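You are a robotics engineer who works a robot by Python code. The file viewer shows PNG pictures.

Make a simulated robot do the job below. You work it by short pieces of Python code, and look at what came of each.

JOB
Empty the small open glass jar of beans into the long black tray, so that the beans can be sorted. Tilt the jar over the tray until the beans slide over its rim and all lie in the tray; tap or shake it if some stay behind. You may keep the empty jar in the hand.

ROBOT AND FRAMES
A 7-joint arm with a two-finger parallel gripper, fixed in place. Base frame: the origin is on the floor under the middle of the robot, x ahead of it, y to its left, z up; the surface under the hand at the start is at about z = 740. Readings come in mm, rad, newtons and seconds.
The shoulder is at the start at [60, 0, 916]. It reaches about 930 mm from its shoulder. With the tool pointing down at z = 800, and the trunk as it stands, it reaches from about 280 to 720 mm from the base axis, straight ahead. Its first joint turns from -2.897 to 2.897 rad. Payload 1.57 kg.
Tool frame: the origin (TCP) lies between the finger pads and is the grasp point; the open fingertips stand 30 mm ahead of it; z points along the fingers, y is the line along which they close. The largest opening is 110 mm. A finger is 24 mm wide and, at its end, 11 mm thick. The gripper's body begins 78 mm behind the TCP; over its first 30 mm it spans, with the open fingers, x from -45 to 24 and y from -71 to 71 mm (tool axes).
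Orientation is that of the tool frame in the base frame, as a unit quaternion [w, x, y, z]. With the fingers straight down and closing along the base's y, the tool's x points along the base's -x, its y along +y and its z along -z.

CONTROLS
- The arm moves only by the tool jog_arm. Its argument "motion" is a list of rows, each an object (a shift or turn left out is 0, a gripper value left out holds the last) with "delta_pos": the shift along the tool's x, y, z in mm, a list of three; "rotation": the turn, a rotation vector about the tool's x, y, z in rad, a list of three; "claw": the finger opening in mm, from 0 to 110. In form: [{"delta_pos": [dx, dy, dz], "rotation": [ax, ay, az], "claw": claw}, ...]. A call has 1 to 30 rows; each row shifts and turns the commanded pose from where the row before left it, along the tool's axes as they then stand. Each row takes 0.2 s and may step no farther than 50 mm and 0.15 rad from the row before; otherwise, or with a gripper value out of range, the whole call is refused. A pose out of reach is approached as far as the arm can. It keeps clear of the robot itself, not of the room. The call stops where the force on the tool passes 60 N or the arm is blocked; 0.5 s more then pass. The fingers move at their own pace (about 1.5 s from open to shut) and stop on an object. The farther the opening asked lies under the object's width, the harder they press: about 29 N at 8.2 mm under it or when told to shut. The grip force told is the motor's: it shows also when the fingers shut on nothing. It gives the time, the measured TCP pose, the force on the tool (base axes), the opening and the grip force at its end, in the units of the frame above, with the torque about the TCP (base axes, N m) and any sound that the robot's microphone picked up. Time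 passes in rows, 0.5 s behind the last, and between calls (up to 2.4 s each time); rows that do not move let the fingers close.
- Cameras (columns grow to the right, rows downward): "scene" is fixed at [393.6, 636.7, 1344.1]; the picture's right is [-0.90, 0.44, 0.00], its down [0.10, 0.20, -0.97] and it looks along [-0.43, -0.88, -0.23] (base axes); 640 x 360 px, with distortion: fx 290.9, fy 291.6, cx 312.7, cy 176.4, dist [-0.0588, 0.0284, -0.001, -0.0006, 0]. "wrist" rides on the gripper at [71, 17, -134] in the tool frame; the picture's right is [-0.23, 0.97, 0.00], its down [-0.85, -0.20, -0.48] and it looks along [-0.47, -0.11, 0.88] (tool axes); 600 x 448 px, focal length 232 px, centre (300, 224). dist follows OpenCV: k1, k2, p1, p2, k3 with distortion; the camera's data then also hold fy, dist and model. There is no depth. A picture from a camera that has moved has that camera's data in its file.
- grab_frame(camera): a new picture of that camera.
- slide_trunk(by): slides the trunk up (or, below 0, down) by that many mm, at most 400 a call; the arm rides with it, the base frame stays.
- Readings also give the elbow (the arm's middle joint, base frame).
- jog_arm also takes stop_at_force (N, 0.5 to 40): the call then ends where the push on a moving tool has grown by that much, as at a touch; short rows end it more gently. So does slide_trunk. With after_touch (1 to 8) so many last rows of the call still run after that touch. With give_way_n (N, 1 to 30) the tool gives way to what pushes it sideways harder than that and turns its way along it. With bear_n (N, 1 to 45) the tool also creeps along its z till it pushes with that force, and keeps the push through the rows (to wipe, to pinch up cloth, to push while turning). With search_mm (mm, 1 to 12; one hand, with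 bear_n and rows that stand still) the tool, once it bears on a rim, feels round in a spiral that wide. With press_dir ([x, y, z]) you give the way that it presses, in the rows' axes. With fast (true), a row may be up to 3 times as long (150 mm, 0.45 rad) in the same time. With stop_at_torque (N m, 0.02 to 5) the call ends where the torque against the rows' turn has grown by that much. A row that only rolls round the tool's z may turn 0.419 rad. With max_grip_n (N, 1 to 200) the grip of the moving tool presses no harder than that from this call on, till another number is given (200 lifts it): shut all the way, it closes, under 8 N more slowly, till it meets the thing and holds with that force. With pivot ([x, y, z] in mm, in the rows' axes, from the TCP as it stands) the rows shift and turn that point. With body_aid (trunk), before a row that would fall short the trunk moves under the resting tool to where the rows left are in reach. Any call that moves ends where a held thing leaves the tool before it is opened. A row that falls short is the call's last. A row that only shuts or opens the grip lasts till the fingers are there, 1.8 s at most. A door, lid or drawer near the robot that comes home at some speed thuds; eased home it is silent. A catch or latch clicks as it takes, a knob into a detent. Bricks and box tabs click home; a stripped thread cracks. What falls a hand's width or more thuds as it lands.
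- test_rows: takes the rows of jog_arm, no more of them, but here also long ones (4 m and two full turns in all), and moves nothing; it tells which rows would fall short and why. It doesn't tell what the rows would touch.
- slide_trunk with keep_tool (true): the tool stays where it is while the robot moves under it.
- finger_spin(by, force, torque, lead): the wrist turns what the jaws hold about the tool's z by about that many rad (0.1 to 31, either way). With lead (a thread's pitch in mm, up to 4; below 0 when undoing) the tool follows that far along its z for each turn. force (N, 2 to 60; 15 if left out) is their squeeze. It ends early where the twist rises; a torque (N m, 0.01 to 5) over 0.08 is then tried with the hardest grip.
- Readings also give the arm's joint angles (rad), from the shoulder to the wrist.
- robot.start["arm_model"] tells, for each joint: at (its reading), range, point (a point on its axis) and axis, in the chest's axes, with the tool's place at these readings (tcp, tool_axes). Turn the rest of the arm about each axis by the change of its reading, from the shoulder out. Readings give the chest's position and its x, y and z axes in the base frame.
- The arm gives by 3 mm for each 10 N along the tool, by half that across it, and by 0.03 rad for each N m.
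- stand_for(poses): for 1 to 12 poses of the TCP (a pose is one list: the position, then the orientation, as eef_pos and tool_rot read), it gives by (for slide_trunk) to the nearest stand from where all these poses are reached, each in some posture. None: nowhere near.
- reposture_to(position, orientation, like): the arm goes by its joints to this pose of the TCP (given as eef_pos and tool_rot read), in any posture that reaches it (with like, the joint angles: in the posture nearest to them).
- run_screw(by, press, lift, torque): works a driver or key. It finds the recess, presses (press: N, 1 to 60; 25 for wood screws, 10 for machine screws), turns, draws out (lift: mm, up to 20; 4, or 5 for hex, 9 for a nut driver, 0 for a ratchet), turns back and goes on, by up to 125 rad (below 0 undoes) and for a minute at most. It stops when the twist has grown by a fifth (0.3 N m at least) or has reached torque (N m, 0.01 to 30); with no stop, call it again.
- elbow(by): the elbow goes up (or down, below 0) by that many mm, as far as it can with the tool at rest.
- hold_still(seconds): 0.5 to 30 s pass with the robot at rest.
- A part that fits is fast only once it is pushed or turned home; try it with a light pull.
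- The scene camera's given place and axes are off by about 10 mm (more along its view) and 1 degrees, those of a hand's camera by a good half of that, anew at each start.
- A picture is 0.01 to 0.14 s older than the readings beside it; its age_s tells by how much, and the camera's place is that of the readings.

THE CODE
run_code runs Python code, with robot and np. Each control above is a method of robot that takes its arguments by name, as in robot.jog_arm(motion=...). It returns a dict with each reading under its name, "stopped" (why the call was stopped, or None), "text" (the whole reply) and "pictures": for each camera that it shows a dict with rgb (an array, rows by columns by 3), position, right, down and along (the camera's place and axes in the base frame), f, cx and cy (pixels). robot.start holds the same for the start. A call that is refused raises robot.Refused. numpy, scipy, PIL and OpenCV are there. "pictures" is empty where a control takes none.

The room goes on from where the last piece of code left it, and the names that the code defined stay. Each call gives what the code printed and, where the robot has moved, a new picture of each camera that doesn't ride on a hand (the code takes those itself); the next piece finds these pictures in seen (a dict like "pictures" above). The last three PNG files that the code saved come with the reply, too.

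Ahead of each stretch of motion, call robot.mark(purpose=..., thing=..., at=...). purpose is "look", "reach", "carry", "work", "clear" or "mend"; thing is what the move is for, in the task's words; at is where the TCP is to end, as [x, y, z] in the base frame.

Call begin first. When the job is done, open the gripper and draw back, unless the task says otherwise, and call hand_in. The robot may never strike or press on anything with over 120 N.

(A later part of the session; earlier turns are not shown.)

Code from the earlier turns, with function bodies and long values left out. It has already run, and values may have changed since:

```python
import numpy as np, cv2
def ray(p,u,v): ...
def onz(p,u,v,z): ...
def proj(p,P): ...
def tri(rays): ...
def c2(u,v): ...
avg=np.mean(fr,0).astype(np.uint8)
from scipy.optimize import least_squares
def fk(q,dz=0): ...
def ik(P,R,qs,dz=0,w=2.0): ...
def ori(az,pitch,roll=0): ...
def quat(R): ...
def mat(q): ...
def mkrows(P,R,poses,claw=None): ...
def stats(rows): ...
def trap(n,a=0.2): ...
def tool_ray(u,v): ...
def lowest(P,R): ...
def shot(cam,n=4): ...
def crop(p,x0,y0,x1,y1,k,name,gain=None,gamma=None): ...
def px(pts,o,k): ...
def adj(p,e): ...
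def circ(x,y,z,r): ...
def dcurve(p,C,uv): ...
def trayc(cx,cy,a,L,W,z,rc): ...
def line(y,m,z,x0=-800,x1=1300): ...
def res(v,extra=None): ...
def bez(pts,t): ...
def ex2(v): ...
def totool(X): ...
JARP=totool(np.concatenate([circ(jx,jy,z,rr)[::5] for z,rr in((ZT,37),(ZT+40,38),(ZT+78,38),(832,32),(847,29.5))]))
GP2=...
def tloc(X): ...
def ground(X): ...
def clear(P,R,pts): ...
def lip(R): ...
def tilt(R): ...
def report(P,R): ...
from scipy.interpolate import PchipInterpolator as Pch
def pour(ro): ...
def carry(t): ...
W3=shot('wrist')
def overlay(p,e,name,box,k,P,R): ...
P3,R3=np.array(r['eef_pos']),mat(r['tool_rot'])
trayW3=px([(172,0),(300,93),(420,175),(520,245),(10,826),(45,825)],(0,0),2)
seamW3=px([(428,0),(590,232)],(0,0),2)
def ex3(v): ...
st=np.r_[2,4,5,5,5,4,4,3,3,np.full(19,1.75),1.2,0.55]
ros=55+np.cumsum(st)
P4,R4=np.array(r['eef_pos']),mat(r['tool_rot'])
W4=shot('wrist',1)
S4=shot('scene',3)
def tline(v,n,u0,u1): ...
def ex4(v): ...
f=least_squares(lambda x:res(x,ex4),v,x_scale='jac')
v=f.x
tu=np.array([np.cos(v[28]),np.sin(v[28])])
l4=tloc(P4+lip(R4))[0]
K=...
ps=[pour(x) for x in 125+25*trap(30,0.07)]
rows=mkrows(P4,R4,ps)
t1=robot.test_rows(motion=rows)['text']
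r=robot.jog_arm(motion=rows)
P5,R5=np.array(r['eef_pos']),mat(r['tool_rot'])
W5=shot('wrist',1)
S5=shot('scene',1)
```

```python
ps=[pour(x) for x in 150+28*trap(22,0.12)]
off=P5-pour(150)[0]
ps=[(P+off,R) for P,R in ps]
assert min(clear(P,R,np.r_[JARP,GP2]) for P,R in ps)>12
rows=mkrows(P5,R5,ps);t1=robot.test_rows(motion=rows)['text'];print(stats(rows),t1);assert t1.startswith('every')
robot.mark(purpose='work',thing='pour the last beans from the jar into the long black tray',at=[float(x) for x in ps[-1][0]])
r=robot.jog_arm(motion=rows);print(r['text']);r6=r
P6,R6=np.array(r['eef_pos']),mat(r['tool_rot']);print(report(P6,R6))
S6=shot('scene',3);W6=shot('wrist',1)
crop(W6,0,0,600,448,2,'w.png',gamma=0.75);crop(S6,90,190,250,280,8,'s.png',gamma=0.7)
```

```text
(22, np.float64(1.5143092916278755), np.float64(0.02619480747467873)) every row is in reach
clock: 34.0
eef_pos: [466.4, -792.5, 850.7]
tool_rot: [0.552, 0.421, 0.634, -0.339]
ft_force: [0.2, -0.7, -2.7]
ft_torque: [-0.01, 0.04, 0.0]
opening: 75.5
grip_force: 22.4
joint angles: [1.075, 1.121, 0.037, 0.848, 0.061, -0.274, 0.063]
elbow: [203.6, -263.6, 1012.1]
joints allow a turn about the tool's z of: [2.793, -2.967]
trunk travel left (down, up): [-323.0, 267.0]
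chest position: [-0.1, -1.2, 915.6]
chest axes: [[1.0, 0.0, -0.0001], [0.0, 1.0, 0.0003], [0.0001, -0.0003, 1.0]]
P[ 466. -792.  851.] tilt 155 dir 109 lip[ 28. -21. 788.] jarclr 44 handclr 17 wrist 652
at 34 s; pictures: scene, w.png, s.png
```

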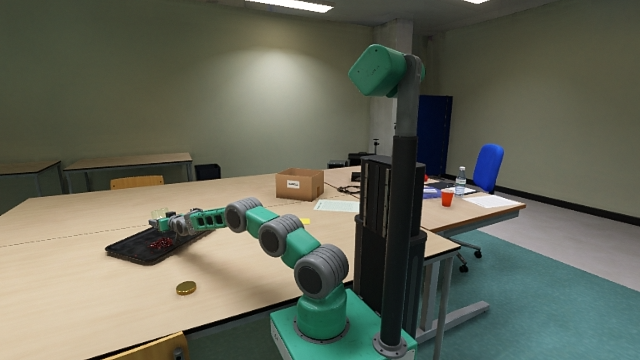

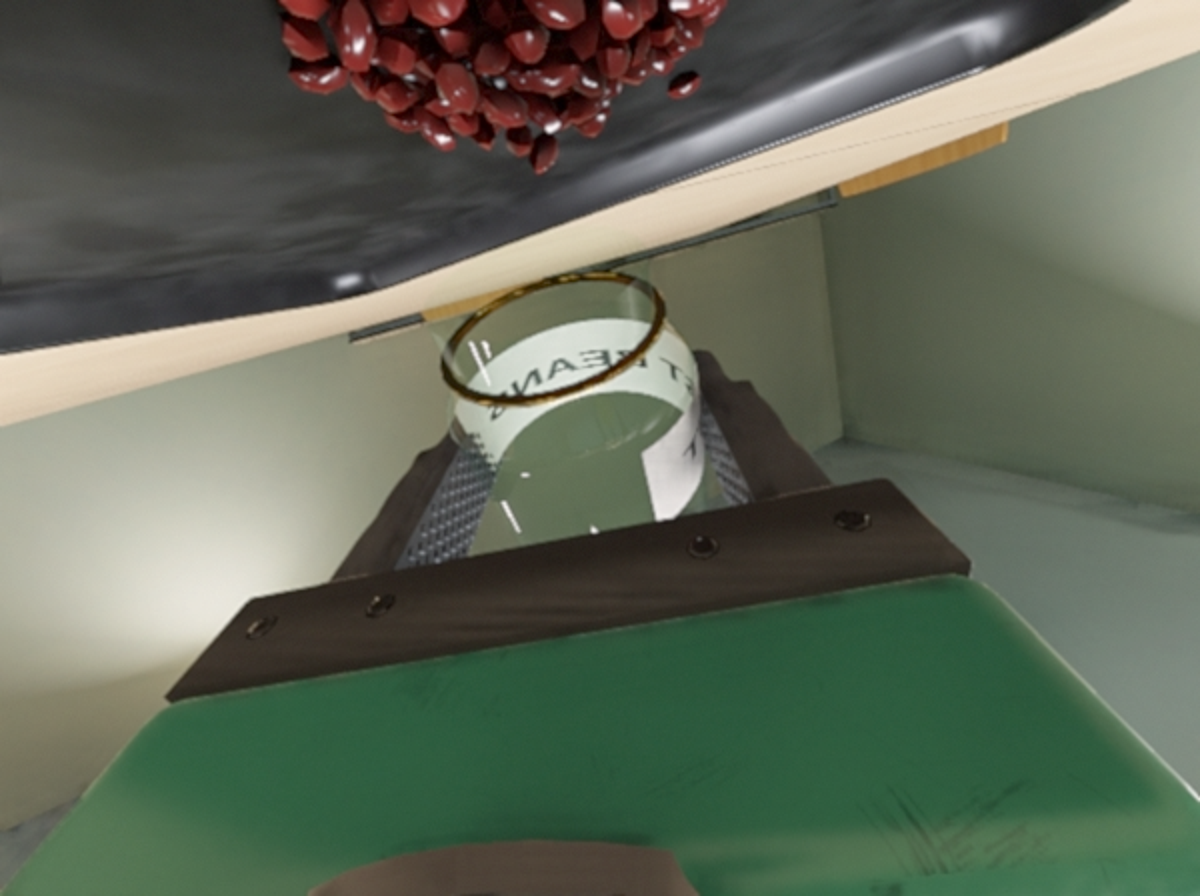

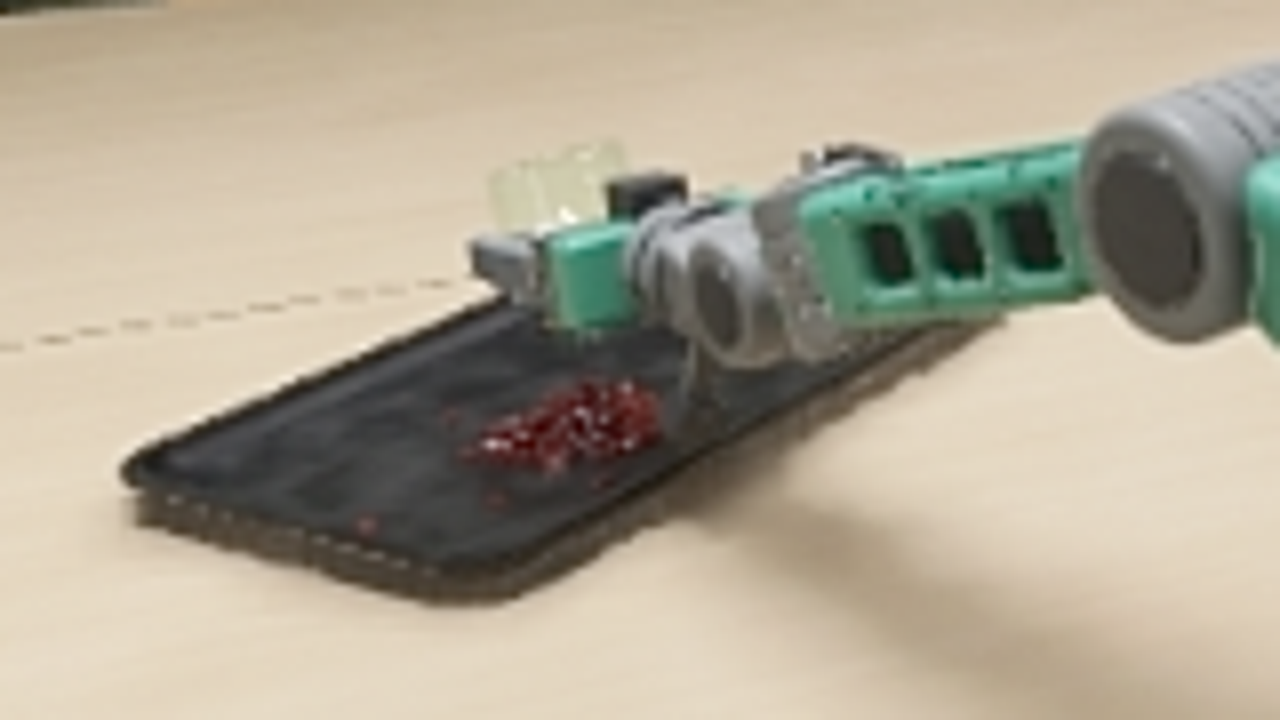

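```python
Pf=np.array([335,-590,905.])
def back(t):
    return bez([P6,P6+[-10,20,70],Pf],t), ori(-65+20*t,9+7*min(1,2*t),-178*(1-t))
ps=[back(t) for t in trap(27,0.16)]
q=np.array(r6['joint angles'])
for P,R in ps:
    q,e,_=ik(P,R,q)
print(q,e,min(clear(P,R,np.r_[JARP,GP2]) for P,R in ps))
assert min(clear(P,R,np.r_[JARP,GP2]) for P,R in ps)>14
rows=mkrows(P6,R6,ps);t1=robot.test_rows(motion=rows)['text'];print(stats(rows),t1);assert t1.startswith('every') and stats(rows)[2]<0.15
robot.mark(purpose='clear',thing='empty glass jar, upright and away from the tray',at=[float(x) for x in Pf])
r=robot.jog_arm(motion=rows);print(r['text']);r7=r
P7,R7=np.array(r['eef_pos']),mat(r['tool_rot']);print(report(P7,R7))
S7=shot('scene',6);W7=shot('wrist',3)
crop(W7,0,0,600,448,3,'w.png',gamma=0.8);crop(S7,40,170,300,320,6,'s.png',gamma=0.75)
df=np.abs(S7['rgb'].astype(float)*avg[300:330,20:120].mean()/S7['rgb'][300:330,20:120].mean()-avg.astype(float))
crop({'rgb':np.clip(df*4,0,255)},0,170,330,360,5,'d.png')
```

```text
[ 1.424  0.289  0.201  1.831 -0.65  -0.33   2.698] 0.00014527102312100122 17.64338287600981
(27, np.float64(17.521389721793575), np.float64(0.13532403242707475)) every row is in reach
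clock: 39.9
eef_pos: [336.0, -589.0, 903.2]
tool_rot: [0.23, 0.739, -0.301, 0.558]
ft_force: [0.3, -0.7, -1.9]
ft_torque: [0.02, 0.02, 0.03]
opening: 75.5
grip_force: 23.0
joint angles: [1.429, 0.271, 0.246, 1.803, -0.663, -0.328, 2.686]
elbow: [80.0, -146.7, 1181.3]
joints allow a turn about the tool's z of: [0.175, -5.76]
trunk travel left (down, up): [-323.0, 267.0]
chest position: [-0.2, -1.1, 915.6]
chest axes: [[1.0, 0.0, 0.0], [0.0, 1.0, 0.0003], [0.0, -0.0003, 1.0]]
P[ 336. -589.  903.] tilt 0 dir -128 lip[  44. -256.  959.] jarclr 112 handclr 142 wrist 442
at 40 s; pictures: scene, w.png, s.png, d.png
```

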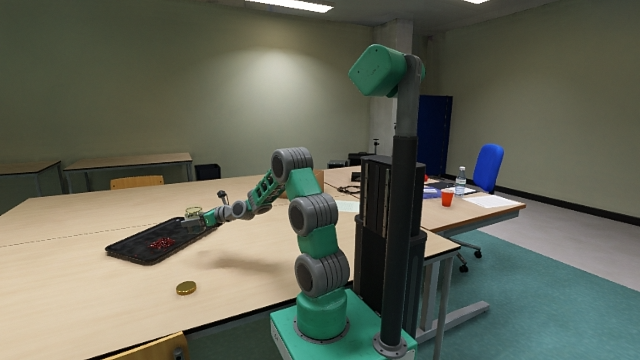

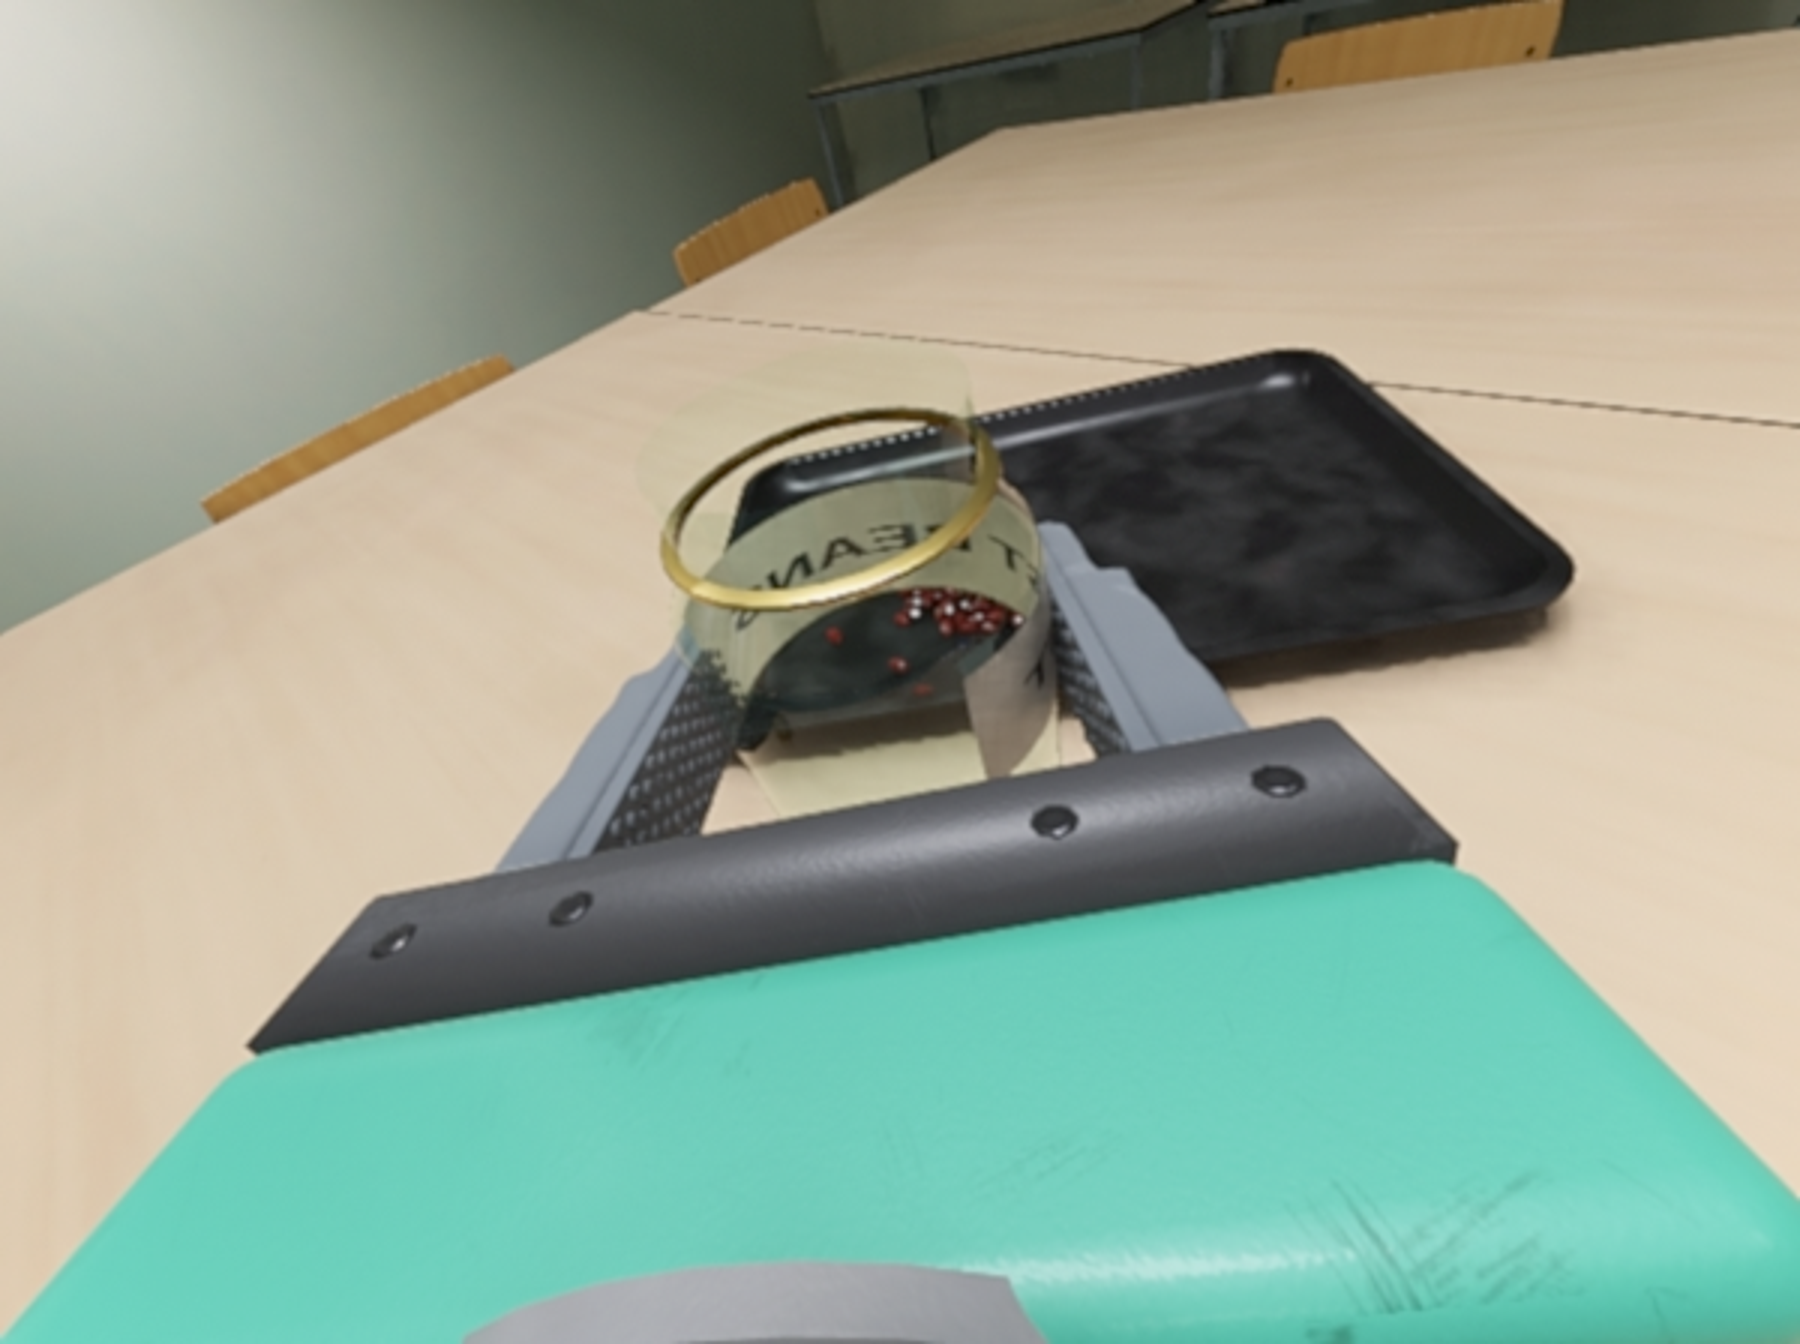

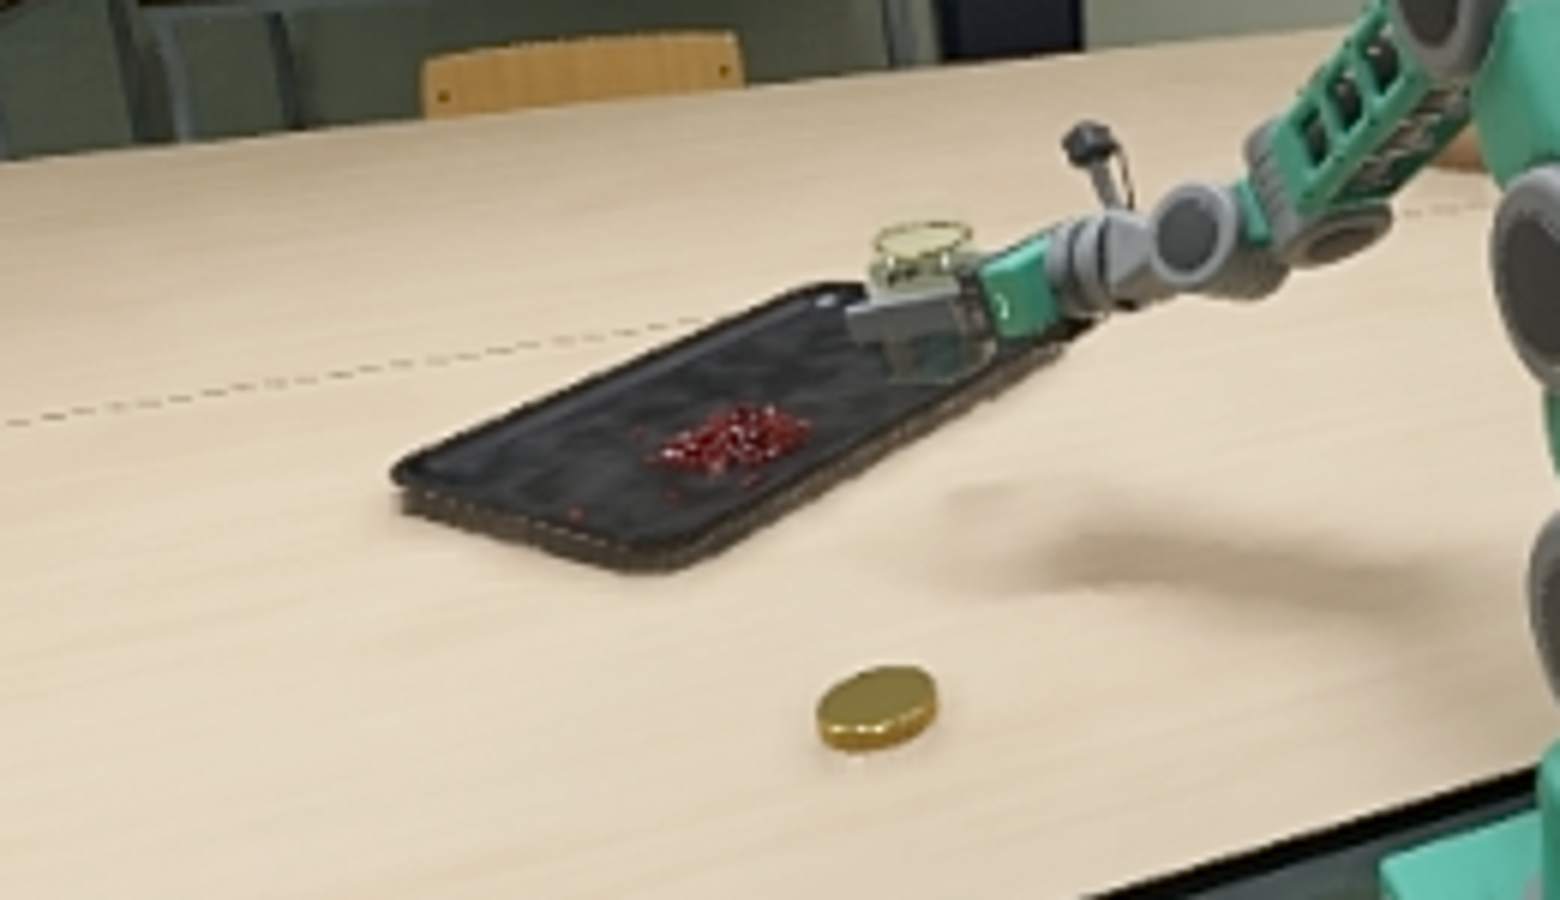

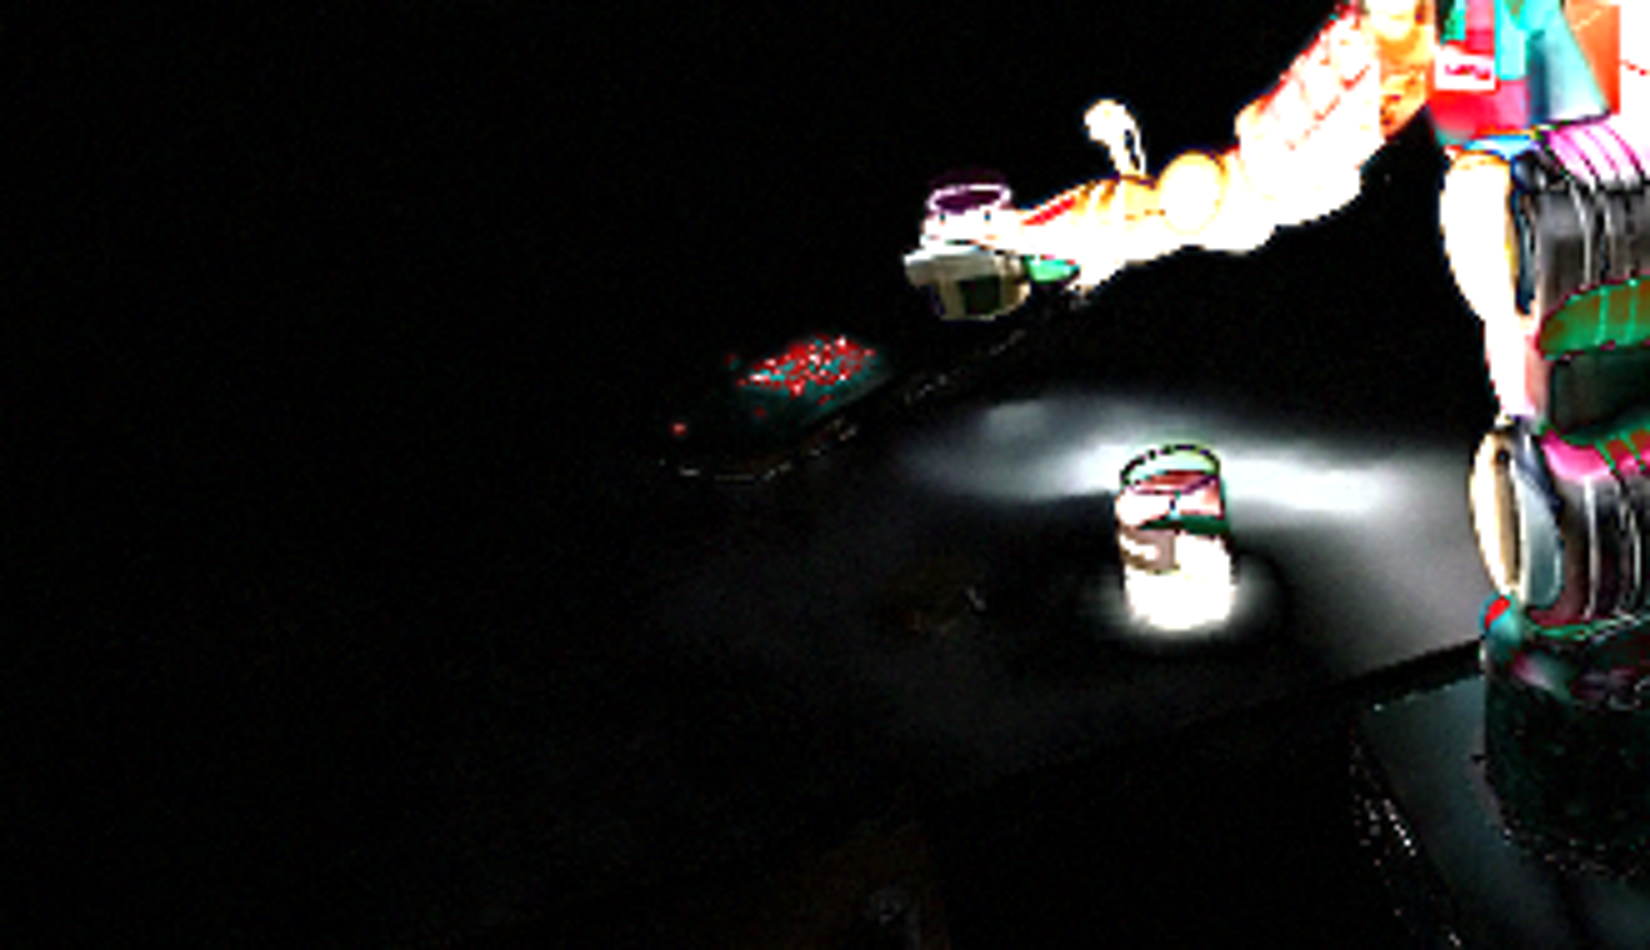

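Request:
hand_in()

```text
Handed in.
```

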